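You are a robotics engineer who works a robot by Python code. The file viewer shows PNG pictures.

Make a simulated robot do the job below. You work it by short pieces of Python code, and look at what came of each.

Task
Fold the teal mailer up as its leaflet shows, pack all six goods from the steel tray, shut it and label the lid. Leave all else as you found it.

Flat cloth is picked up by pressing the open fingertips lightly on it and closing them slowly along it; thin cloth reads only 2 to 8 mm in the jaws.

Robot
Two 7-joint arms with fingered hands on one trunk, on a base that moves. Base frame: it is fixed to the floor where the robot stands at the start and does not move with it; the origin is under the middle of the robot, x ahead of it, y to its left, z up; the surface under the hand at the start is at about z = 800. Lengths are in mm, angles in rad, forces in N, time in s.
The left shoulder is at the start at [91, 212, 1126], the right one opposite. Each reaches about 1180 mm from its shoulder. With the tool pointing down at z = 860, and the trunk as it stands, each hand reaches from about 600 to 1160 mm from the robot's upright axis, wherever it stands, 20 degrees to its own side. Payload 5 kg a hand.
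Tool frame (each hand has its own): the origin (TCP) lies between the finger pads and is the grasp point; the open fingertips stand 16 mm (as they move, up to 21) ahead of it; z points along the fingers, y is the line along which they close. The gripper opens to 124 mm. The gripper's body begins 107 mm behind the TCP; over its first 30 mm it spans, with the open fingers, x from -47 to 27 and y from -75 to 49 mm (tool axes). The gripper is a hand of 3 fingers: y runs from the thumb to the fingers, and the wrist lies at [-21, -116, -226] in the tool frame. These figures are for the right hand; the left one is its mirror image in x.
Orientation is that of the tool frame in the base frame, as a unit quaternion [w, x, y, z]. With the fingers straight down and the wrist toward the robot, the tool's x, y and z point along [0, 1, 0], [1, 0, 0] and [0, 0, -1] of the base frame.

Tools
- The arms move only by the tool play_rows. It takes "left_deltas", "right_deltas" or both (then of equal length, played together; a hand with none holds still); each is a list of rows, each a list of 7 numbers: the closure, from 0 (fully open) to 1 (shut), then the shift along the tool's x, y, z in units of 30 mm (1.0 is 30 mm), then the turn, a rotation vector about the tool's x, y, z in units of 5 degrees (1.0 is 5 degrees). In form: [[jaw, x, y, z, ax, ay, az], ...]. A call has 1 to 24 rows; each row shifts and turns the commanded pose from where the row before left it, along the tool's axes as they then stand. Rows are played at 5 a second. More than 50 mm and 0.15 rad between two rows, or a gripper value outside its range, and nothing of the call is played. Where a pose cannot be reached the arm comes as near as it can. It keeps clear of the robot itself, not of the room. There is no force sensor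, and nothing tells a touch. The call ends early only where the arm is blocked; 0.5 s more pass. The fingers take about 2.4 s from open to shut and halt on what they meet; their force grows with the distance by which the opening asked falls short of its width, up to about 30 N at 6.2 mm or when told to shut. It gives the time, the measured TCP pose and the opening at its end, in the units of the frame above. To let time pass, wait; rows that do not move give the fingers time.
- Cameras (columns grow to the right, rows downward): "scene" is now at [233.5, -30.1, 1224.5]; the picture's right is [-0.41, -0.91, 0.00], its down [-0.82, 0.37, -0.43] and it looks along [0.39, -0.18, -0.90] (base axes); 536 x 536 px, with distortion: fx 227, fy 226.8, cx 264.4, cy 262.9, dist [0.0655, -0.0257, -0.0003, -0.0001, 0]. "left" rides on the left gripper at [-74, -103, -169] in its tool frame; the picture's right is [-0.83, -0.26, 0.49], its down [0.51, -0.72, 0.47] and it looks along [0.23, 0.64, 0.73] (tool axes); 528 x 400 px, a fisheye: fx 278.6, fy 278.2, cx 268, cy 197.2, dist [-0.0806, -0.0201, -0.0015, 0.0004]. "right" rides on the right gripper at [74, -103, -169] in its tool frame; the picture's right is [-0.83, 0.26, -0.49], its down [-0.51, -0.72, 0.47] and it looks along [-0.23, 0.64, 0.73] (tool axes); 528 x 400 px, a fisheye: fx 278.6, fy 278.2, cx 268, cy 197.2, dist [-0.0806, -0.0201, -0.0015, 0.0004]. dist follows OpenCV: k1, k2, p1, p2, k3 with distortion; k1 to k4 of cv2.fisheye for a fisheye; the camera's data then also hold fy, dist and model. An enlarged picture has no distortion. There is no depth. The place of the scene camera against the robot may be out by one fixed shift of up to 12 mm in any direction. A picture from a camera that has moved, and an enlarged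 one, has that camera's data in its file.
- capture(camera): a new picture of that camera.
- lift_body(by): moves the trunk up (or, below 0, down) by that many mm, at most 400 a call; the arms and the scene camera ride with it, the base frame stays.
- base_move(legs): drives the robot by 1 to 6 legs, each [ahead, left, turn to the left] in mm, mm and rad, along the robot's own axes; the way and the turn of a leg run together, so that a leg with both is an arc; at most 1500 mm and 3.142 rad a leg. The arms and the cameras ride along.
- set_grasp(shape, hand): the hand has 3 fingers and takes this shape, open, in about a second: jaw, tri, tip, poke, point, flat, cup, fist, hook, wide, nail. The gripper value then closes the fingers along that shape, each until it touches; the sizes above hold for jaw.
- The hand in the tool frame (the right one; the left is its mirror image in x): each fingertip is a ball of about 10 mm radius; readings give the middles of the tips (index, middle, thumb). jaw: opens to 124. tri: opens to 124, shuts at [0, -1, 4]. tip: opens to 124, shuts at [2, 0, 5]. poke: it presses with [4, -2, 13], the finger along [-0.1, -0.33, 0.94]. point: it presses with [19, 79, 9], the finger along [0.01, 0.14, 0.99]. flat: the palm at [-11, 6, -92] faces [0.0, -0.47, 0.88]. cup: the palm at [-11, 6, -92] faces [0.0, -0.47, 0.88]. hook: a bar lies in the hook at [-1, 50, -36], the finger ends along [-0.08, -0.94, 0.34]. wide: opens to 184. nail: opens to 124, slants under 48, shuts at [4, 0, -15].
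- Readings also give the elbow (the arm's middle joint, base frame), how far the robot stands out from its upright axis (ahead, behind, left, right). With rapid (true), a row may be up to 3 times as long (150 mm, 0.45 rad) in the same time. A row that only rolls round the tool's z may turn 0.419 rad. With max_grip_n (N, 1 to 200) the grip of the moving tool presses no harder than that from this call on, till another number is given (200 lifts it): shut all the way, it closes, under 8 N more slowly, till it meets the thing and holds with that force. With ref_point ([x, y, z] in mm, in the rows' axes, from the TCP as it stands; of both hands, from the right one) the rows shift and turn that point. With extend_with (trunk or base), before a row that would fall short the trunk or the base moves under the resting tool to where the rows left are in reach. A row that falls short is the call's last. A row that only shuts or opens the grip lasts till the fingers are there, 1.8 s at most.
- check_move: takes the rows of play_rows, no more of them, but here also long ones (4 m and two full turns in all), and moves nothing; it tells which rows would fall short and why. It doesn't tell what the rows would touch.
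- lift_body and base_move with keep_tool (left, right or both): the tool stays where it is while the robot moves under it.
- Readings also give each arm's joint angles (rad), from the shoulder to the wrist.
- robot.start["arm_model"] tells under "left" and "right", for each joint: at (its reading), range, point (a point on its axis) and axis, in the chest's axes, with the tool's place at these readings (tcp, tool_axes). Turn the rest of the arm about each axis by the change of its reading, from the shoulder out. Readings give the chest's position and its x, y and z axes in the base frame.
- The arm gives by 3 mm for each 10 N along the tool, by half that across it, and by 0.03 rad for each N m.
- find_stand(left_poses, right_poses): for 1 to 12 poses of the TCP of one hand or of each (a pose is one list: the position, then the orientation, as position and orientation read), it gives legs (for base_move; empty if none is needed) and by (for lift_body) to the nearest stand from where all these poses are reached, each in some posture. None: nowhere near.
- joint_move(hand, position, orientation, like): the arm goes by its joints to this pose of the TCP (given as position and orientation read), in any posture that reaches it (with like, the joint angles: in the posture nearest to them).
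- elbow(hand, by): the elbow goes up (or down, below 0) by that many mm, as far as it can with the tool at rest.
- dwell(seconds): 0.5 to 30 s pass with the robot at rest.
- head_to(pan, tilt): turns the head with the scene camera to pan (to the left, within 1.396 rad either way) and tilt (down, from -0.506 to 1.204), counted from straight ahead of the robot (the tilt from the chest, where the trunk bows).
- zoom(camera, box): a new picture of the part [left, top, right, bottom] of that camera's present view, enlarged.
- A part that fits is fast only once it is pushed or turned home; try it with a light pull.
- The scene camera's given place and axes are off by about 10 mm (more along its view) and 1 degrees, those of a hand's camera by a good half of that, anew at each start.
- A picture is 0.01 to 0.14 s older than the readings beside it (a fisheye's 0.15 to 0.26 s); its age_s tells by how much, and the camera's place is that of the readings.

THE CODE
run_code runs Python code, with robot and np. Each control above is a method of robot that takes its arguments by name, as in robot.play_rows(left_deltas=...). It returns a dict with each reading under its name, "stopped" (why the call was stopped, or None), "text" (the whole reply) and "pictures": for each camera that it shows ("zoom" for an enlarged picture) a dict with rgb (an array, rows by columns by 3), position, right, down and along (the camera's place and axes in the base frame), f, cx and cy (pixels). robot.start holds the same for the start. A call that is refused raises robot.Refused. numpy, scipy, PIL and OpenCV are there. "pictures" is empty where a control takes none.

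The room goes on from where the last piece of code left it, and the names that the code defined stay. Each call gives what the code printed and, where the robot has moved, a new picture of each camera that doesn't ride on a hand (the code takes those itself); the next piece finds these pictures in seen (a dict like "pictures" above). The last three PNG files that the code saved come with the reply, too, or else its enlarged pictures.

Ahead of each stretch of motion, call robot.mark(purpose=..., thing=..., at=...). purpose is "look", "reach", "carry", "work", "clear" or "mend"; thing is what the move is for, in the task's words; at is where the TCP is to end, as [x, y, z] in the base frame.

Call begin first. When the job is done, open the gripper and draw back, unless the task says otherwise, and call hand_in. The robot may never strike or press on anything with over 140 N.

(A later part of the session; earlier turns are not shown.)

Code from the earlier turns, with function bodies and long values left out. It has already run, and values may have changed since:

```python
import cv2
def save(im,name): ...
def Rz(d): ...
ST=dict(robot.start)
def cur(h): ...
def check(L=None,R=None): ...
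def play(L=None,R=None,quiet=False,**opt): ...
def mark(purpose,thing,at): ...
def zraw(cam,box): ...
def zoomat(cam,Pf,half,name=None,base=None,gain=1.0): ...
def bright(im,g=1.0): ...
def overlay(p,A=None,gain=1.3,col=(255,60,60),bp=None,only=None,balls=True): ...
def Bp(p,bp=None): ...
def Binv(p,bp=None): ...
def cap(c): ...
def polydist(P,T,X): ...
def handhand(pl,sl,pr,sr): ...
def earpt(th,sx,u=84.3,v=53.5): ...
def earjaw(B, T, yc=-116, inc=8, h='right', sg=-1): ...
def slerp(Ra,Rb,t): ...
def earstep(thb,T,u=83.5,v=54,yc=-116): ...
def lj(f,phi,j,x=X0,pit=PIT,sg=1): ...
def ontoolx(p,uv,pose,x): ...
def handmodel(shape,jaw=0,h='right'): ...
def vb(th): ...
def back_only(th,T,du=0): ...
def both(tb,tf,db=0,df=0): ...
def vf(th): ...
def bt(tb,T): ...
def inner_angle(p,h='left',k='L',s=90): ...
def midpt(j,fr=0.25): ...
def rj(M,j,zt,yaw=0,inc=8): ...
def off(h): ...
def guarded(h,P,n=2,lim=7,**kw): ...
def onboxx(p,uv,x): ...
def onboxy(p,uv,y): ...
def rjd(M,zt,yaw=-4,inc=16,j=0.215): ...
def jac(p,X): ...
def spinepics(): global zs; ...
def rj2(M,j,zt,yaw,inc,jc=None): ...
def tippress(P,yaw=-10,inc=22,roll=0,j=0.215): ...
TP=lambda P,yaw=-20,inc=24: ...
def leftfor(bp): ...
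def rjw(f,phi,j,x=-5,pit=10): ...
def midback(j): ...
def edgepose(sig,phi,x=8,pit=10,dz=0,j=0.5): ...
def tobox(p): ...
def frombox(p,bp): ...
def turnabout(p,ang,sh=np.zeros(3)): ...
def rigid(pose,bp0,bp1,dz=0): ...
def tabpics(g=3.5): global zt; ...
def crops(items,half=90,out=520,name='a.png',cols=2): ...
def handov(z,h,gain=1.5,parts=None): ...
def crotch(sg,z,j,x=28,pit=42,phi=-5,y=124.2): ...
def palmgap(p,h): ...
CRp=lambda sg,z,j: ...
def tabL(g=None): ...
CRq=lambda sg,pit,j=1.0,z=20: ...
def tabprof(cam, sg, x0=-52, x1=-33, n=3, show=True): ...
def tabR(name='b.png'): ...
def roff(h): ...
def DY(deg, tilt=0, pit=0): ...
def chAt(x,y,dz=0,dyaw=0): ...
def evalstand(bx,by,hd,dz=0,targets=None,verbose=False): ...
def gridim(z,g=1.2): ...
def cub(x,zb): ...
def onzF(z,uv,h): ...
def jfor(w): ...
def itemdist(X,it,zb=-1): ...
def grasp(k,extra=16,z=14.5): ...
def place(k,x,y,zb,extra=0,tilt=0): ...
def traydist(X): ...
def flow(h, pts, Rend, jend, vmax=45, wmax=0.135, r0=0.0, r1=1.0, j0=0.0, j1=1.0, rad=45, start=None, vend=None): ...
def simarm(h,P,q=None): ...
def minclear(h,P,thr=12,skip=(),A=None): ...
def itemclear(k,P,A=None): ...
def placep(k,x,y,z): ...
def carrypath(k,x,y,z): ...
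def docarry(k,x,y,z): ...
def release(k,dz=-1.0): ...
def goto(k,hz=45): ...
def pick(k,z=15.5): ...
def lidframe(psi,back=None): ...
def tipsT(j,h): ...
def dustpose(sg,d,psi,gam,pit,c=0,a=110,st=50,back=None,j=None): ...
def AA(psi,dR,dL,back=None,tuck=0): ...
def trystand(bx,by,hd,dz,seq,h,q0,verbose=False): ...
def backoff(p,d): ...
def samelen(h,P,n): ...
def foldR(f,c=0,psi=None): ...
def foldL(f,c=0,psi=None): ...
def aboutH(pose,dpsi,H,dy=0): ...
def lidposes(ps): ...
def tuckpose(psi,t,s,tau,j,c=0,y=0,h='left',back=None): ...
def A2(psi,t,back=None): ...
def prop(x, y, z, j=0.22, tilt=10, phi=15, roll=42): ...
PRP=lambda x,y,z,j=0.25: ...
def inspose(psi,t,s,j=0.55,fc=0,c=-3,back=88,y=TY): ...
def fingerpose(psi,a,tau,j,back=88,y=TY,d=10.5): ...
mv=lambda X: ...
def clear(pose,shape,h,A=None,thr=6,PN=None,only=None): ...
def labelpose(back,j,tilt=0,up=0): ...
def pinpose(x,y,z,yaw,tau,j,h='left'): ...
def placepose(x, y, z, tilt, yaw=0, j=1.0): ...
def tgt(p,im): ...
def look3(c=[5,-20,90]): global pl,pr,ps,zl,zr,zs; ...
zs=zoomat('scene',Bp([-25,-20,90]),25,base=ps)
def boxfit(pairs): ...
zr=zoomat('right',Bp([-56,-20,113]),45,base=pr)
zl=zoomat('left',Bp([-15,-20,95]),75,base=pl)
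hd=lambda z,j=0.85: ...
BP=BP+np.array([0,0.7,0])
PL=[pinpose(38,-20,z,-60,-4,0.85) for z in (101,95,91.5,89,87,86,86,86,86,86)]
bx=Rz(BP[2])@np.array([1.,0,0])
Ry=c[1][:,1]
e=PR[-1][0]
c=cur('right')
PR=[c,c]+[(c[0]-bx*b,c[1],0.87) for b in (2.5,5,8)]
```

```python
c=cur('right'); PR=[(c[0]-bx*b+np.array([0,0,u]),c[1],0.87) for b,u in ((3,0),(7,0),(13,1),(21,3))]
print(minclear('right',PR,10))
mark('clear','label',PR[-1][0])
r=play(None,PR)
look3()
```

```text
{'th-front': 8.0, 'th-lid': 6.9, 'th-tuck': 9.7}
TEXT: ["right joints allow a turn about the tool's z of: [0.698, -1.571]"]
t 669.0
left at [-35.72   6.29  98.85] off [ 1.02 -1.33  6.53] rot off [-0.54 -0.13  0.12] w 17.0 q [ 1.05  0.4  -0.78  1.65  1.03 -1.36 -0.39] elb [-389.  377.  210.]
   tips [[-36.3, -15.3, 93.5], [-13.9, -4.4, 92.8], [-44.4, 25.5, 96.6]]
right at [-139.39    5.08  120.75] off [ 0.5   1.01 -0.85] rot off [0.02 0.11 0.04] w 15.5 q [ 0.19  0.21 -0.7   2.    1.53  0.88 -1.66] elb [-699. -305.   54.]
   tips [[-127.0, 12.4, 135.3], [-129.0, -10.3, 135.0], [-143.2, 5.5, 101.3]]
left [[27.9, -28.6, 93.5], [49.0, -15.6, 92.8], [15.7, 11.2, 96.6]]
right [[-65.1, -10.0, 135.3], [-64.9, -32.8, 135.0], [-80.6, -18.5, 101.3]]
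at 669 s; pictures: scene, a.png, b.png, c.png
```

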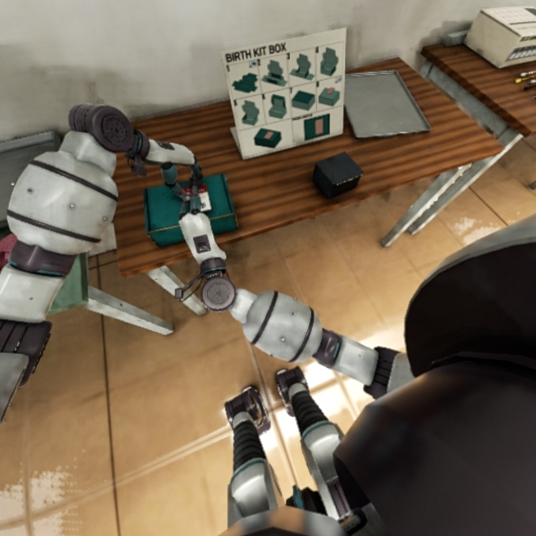

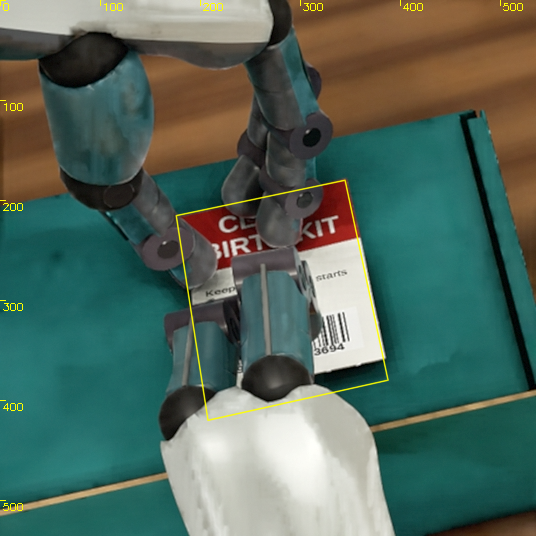

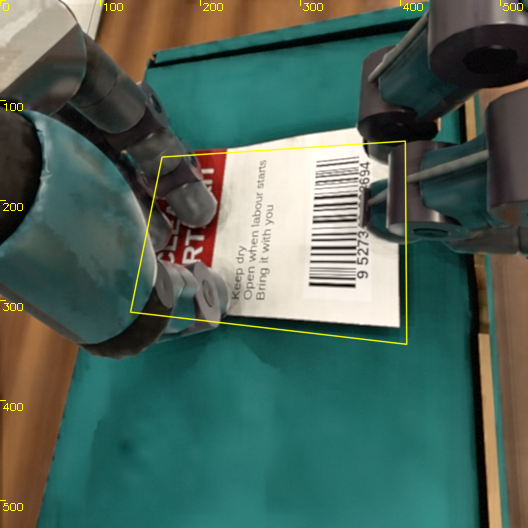

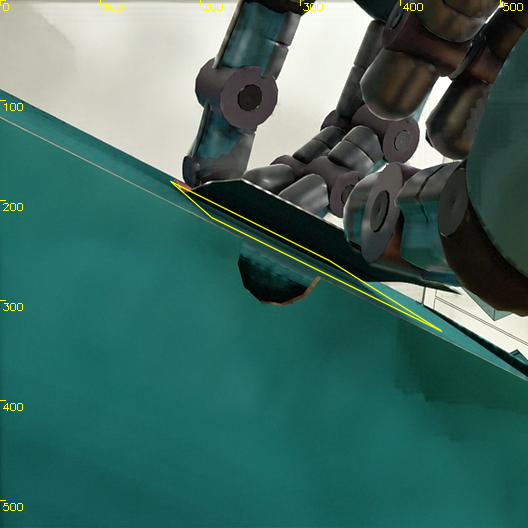

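```python
c=cur('right'); PR=flow('right',[c[0]-bx*30+[0,0,4],c[0]-bx*85+[0,-15,4]],c[1],0.55,j0=0.35,vmax=22)
pz=lambda x,z: pinpose(x,-20.5,z,-60,-4,0.85)
PL=[pz(38,92),pz(38,99),pz(30,107),pz(14,109),pz(2,105),pz(0,98),pz(0,93),pz(0,89),pz(0,86),pz(0,84.5),pz(0,84.5),pz(0,84.5),pz(0,84.5),pz(0,84.5)]
PRp=PR+[PR[-1]]*(len(PL)-len(PR))
print(len(PR),minclear('right',PR,10),simarm('right',PR)[1:],min(handhand(a,'jaw',b,'jaw') for a,b in zip(PL,PRp)))
mark('work','label',PL[-1][0])
r=play(PL,PR)
look3()
```

```text
5 {} (np.float64(0.0), np.float64(0.39), np.float64(0.03)) 75.55546721837091
TEXT: ["left joints allow a turn about the tool's z of: [2.967, -1.396]", "right joints allow a turn about the tool's z of: [0.524, -1.745]"]
t 672.8
left at [-74.52  10.3   97.15] off [ 0.07 -0.6   6.33] rot off [-0.61 -0.28  0.23] w 17.6 q [ 1.    0.45 -0.79  1.76  1.02 -1.36 -0.33] elb [-409.  400.  202.]
   tips [[-74.6, -8.8, 90.3], [-53.1, -0.6, 91.0], [-83.3, 29.5, 94.9]]
right at [-223.73   -1.59  125.65] off [0.73 0.9  0.05] rot off [-0.06  0.17 -0.01] w 53.3 q [ 0.05  0.26 -0.77  2.12  1.44  0.94 -1.64] elb [-766. -332.   66.]
   tips [[-203.2, 5.5, 157.4], [-205.3, -19.7, 158.4], [-235.8, -0.5, 89.4]]
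left [[-10.9, -25.9, 90.3], [9.7, -15.6, 91.0], [-23.3, 11.3, 94.9]]
right [[-140.3, -24.4, 157.4], [-139.9, -49.7, 158.4], [-172.1, -33.7, 89.4]]
at 673 s; pictures: scene, a.png, b.png, c.png
```

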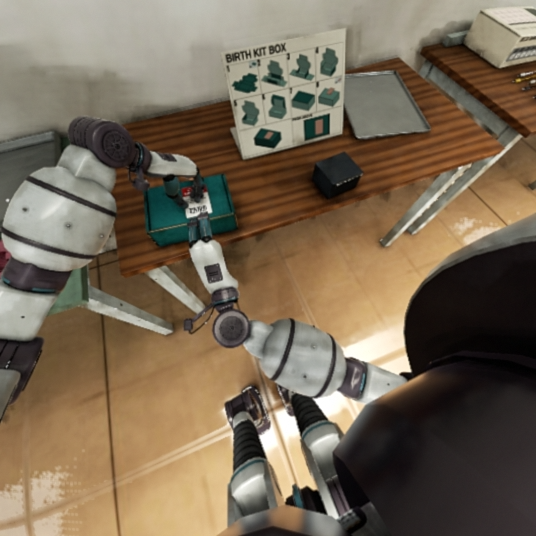

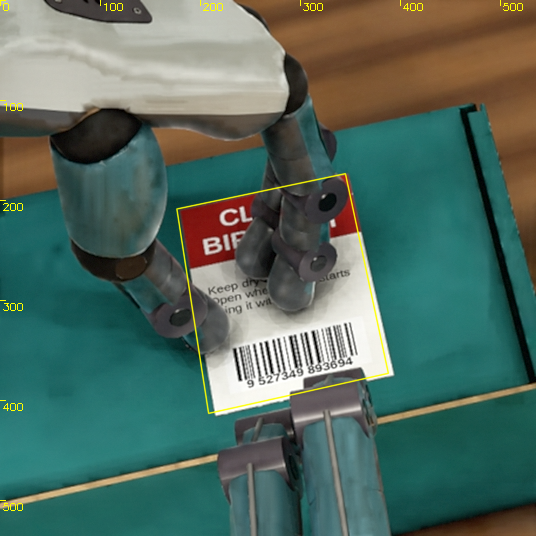

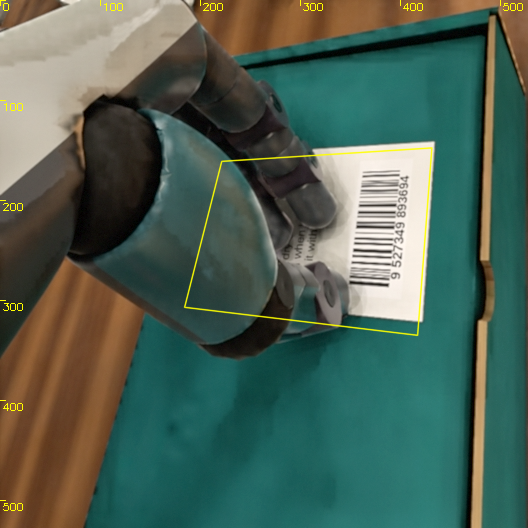

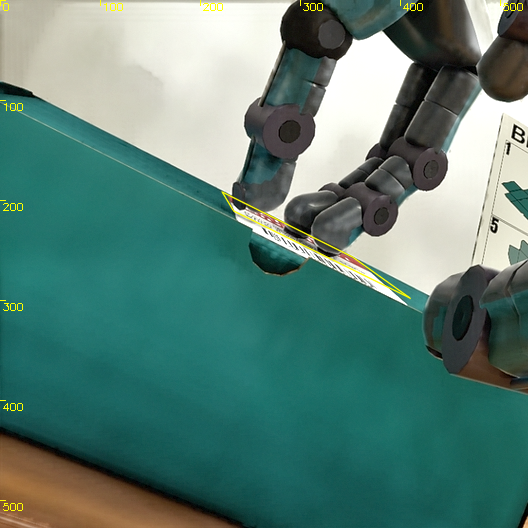

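```python
PL=[pz(0,91),pz(0,98),pz(-8,105),pz(-24,107),pz(-36,103),pz(-38,96),pz(-38,91),pz(-38,87),pz(-38,84.5),pz(-38,83),pz(-38,83),pz(-38,83),pz(-38,83),pz(-38,83)]
print(min(handhand(a,'jaw',cur('right'),'jaw') for a in PL),simarm('left',PL)[1:])
mark('work','label',PL[-1][0])
r=play(PL,None)
look3()
```

```text
64.32702535615901 (np.float64(0.0), np.float64(0.61), np.float64(0.05))
TEXT: ["left joints allow a turn about the tool's z of: [3.142, -1.222]"]
t 675.9
left at [-110.96   13.34   95.75] off [ 1.44 -1.33  6.43] rot off [-0.57 -0.39  0.12] w 17.7 q [ 0.95  0.49 -0.79  1.86  1.   -1.36 -0.28] elb [-431.  417.  196.]
   tips [[-110.7, -5.5, 91.0], [-89.9, 2.9, 90.4], [-119.7, 32.5, 93.5]]
right at [-222.89   -2.7   124.75] off [ 1.58 -0.21 -0.85] rot off [-0.06  0.17 -0.01] w 53.3 q [ 0.05  0.26 -0.76  2.12  1.44  0.94 -1.64] elb [-766. -332.   66.]
   tips [[-202.3, 4.4, 156.5], [-204.4, -20.8, 157.5], [-234.9, -1.6, 88.5]]
left [[-47.2, -26.2, 91.0], [-27.3, -15.8, 90.4], [-59.9, 10.7, 93.5]]
right [[-139.3, -25.4, 156.5], [-138.9, -50.7, 157.5], [-171.2, -34.7, 88.5]]
at 676 s; pictures: scene, a.png, b.png, c.png
```

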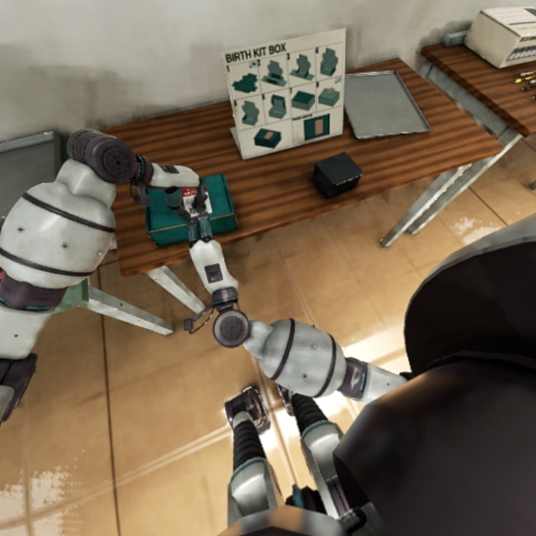

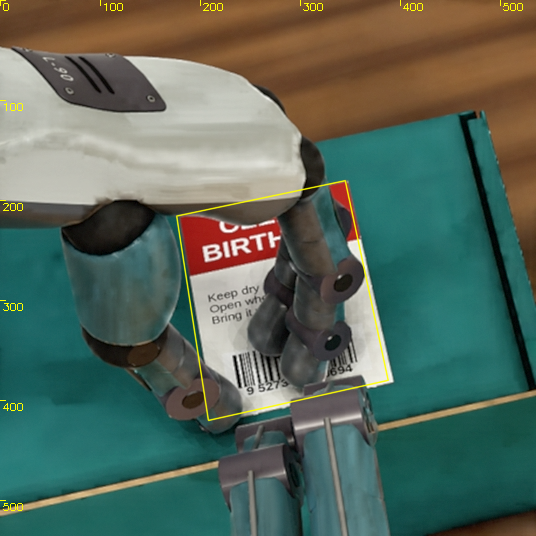

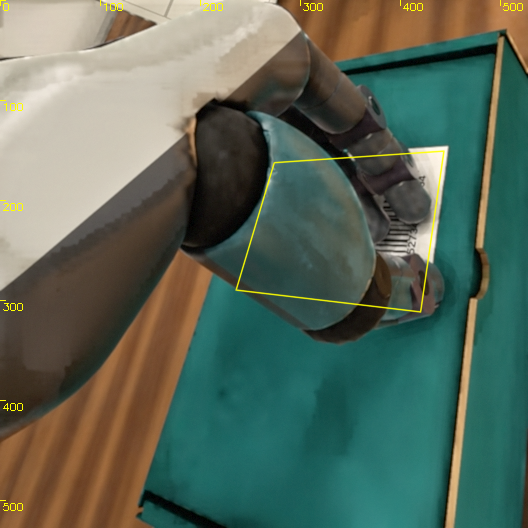

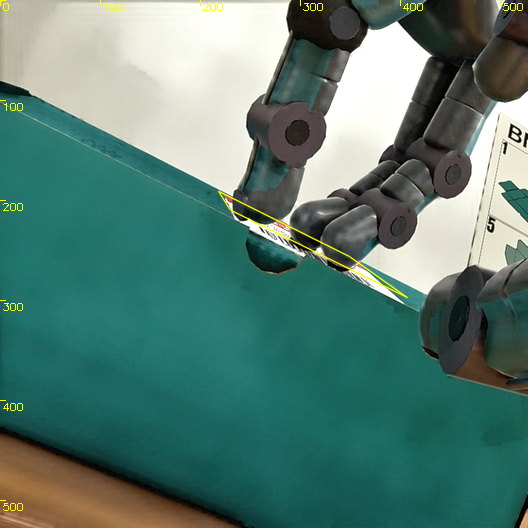

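```python
e=pz(-38,99); endL=pinpose(-95,150,215,-45,0,0.85)
PL=[pz(-38,91),e]+flow('left',[e[0]+[0,0,55],endL[0]],endL[1],0.0,r0=0.3,j0=0.25,start=e,vmax=28)
c=cur('right'); PR=flow('right',[c[0]-bx*35+[0,-110,25]],c[1],0.0,vmax=18)
n=max(len(PL),len(PR)); A=PL+[PL[-1]]*(n-len(PL)); B=PR+[PR[-1]]*(n-len(PR))
print(len(PL),len(PR),minclear('left',PL[2:],10),minclear('right',PR,20),simarm('left',PL)[1:],simarm('right',PR)[1:],min(handhand(a,'jaw',b,'jaw') for a,b in zip(A,B)))
t=check(PL,PR)
```

```text
11 7 {} {} (np.float64(0.0), np.float64(0.37), np.float64(0.05)) (np.float64(0.0), np.float64(0.21), np.float64(0.03)) 74.89472864956132
every row is in reach
left fingertips at the last pose, as now bent (base frame): [[470.0, 146.0, 1017.0], [492.0, 153.0, 1017.0], [463.0, 184.0, 1017.0]]
right fingertips at the last pose, as now bent (base frame): [[311.0, -89.0, 984.0], [302.0, -112.0, 985.0], [278.0, -86.0, 916.0]]
at 676 s; pictures: scene
```

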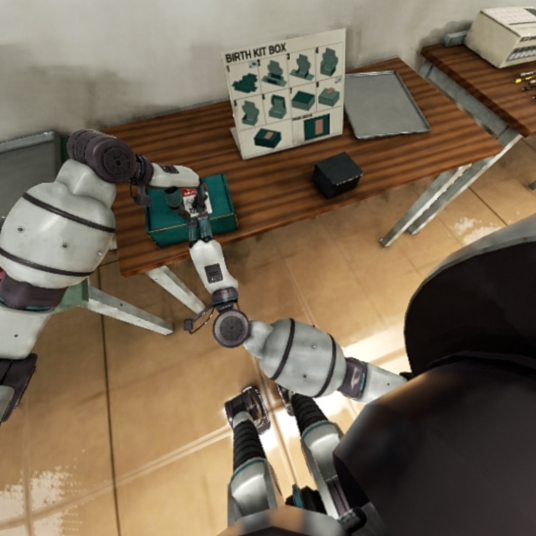

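```python
mark('clear','mailer',PL[-1][0])
r=play(PL,PR)
pr=cap('right'); ps=cap('scene'); pl=cap('left')
zs=zoomat('scene',Bp([0,0,60]),56,base=ps); save(bright(zs['rgb'],1.1),'a.png')
zl=zoomat('left',Bp([0,0,60]),110,base=pl); save(bright(zl['rgb'],1.1),'b.png')
zr=zoomat('right',Bp([-20,0,60]),110,base=pr); save(bright(zr['rgb'],1.3),'c.png')
```

```text
TEXT: ["left joints allow a turn about the tool's z of: [3.316, -2.618]", "right joints allow a turn about the tool's z of: [1.047, -1.222]"]
t 678.6
left at [-155.77  187.26  217.95] off [ 0.28  0.45 -2.05] rot off [ 0.01 -0.51 -0.31] w 57.2 q [ 0.86  0.84 -0.48  2.15  1.18 -1.4  -0.1 ] elb [-519.  551.  257.]
   tips [[-137.5, 150.7, 213.4], [-117.9, 165.6, 212.8], [-181.9, 218.6, 214.6]]
right at [-257.93 -107.87  150.85] off [1.36 1.15 0.25] rot off [-0.06  0.17 -0.01] w 117.2 q [-0.09  0.48 -0.65  2.31  1.5   0.93 -1.58] elb [-808. -433.  111.]
   tips [[-224.3, -102.2, 213.4], [-224.7, -127.3, 214.9], [-285.4, -105.2, 85.0]]
at 683 s; pictures: scene, a.png, b.png, c.png
```

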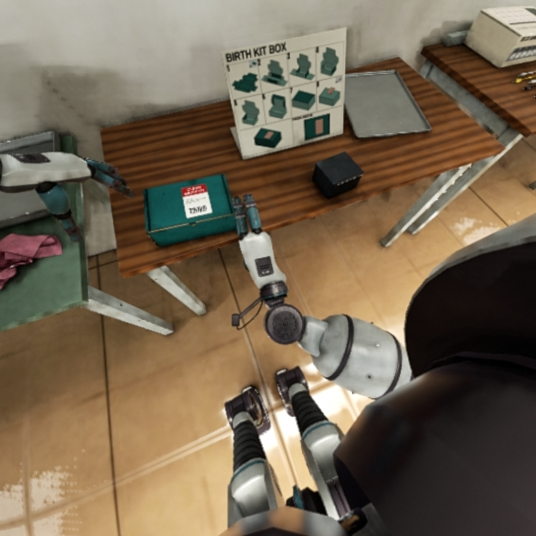

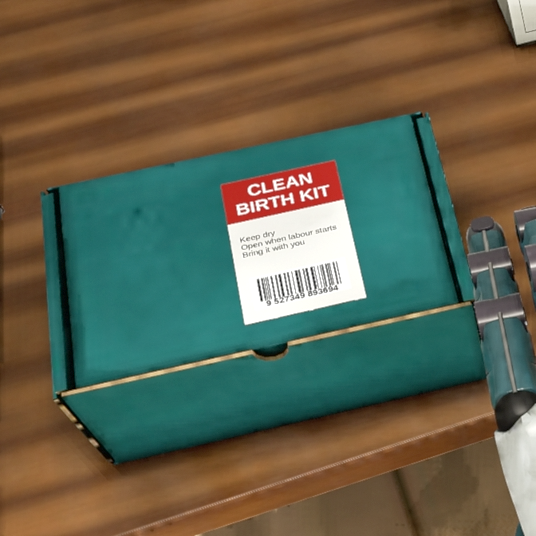

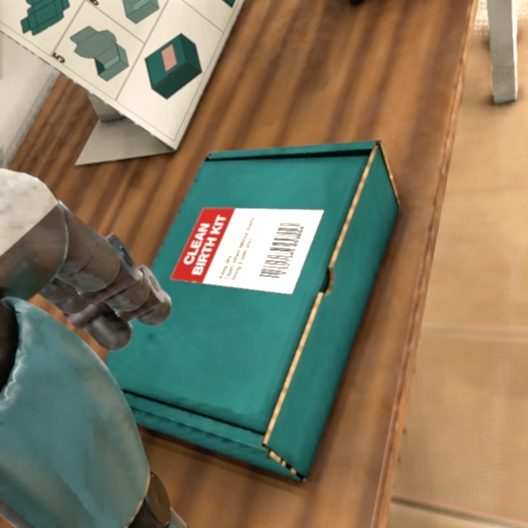

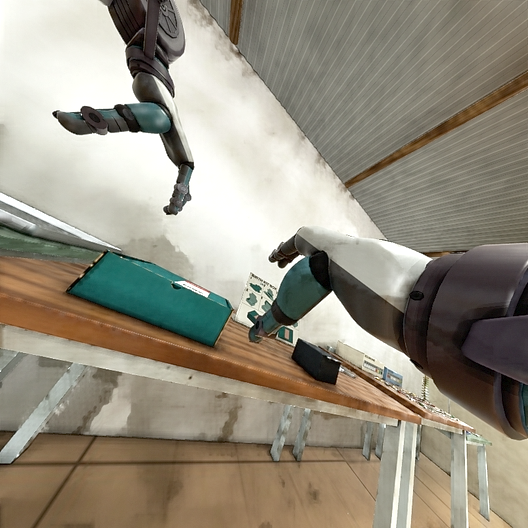

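```python
pr=cap('right'); ps=cap('scene'); pl=cap('left')
zr=zoomat('right',Bp([-20,-10,75]),42,base=pr); save(bright(zr['rgb'],1.2),'a.png')
zl=zoomat('left',Bp([0,-20,80]),55,base=pl); save(tgt(zl,bright(zl['rgb'],1.0).copy()),'b.png')
zs2=zoomat('scene',Bp([0,0,60]),56,base=ps); save(overlay(zs2,gain=1.1,only=['lid','front','sL','sR'],balls=False),'c.png')
print('still:',np.abs(zs2['rgb'].astype(int)-zs['rgb'].astype(int)).mean())
b=boxfit({'FL':[(zs,(54,399))],'FR':[(zs,(474,302))],'BR':[(zs,(424,113))],'BL':[(zs,(41,192))]})
Lc=[onzF(zs,np.array(uv,float),81.5) for uv in ((221,184),(336,159),(367,296),(245,325))]
Lb=np.array([(Rz(b[2]).T@(p-np.r_[b[:2],0]))[:2] for p in Lc]); print(Lb.round(1),Lb.mean(0).round(1))
```

```text
still: 0.8489119235910002
[-62.4  18.9  -5.6] [ 0.7 -0.1 -0.6 -0.5  0.2 -0.1 -0.2  0.7]
[[ 58.5  13. ]
 [ 59.2 -63.3]
 [-56.9 -63.9]
 [-58.1  12. ]] [  0.6 -25.6]
at 688 s; pictures: a.png, b.png, c.png
```

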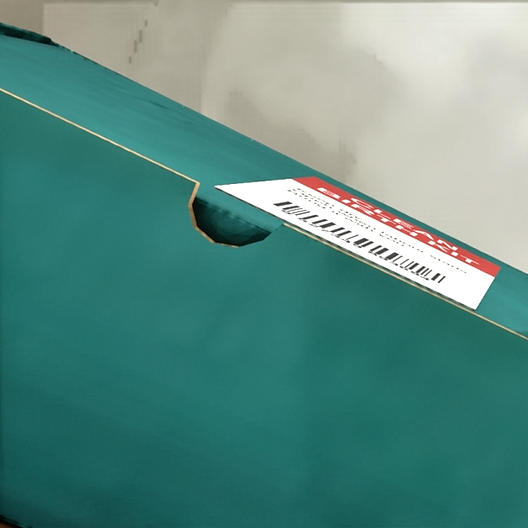

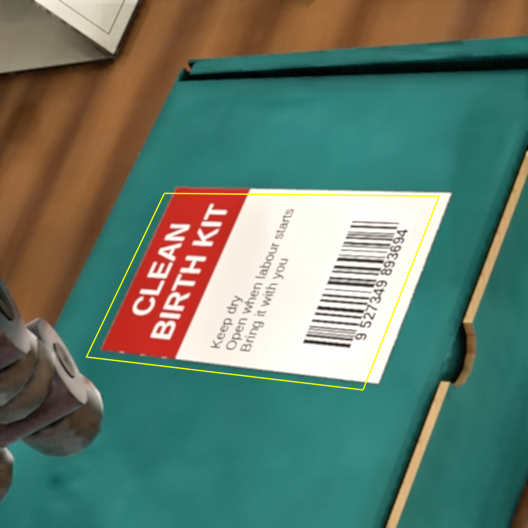

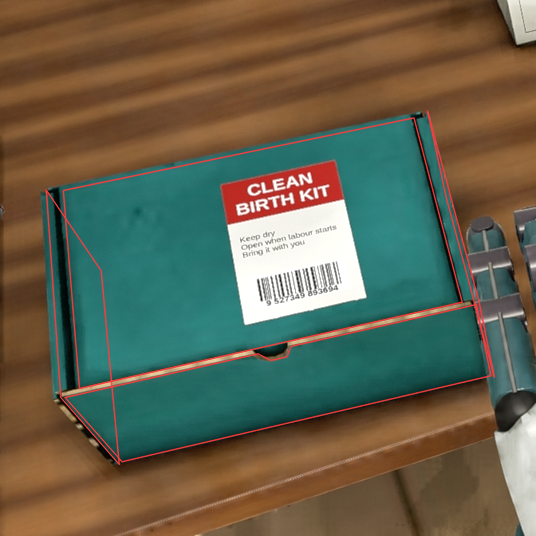

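```python
ps=cap('scene'); pl=cap('left'); pr=cap('right')
zl2=zoomat('left',Bp([0,-20,80]),55,base=pl); zs3=zoomat('scene',Bp([0,0,60]),56,base=ps); zr2=zoomat('right',Bp([-20,-10,75]),42,base=pr)
g=lambda p: cv2.cvtColor(p['rgb'],cv2.COLOR_RGB2GRAY).astype(np.float32)
for nm,a,b_,box in (('left label',zl,zl2,(150,380,90,460)),('scene label',zs,zs3,(150,335,210,375)),('scene box',zs,zs3,(100,470,30,470)),('right',zr,zr2,(60,350,0,528))):
    t,bb,l,rr=box; print(nm,cv2.phaseCorrelate(g(a)[t:bb,l:rr].copy(),g(b_)[t:bb,l:rr].copy())[0])
za=zraw('scene',[95,10,445,360]); save(za['rgb'],'a.png')
save(np.hstack([pl['rgb'],pr['rgb']]),'b.png')
d=np.abs(g(zs3)-g(zs)); save(np.clip(d*8,0,255).astype(np.uint8),'c.png')
```

```text
left label (0.5210782195321713, -0.0032994487111182025)
scene label (0.0050409201082430855, 0.004606457348401705)
scene box (0.008415273556551028, 0.5023042978790215)
right (0.02360591226113229, 0.00411501386312807)
at 693 s; pictures: a.png, b.png, c.png
```

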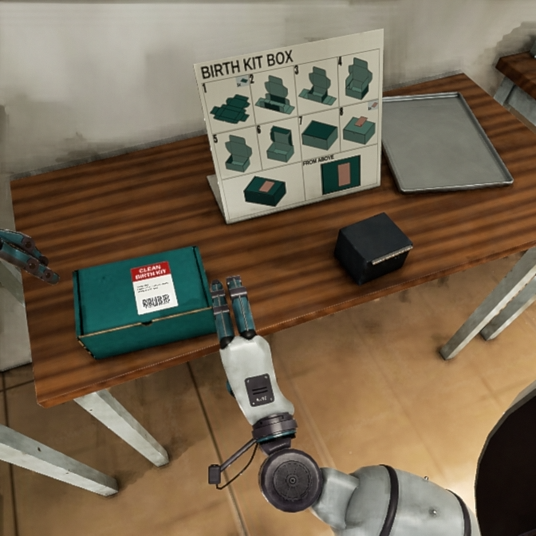

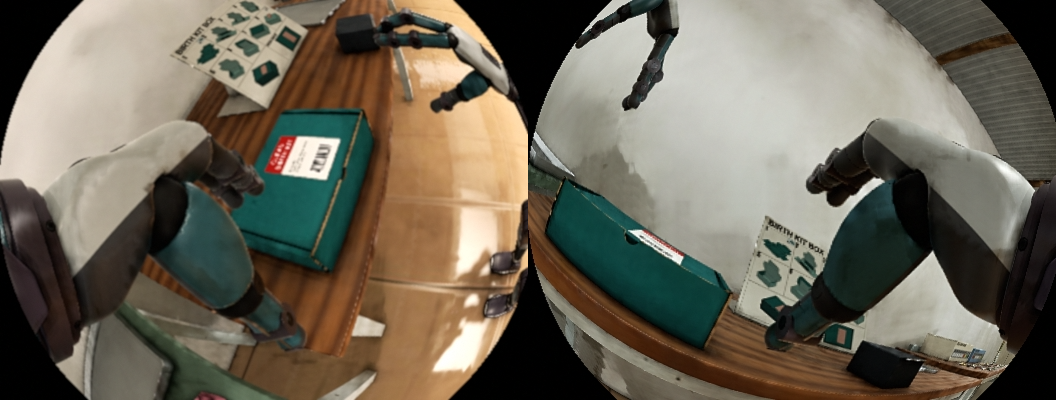

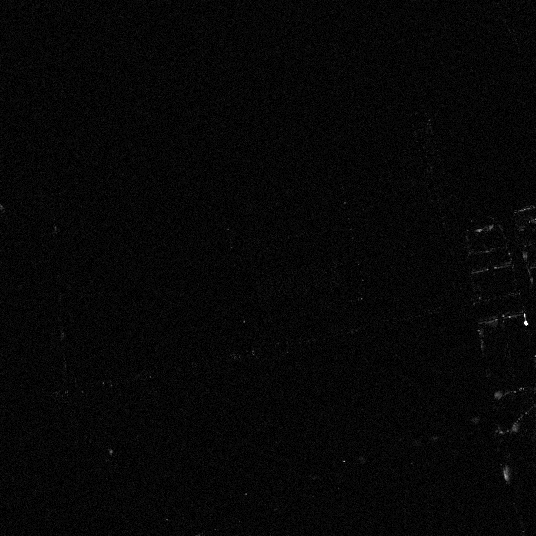

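Request:
hand_in()

```text
Handed in.
```

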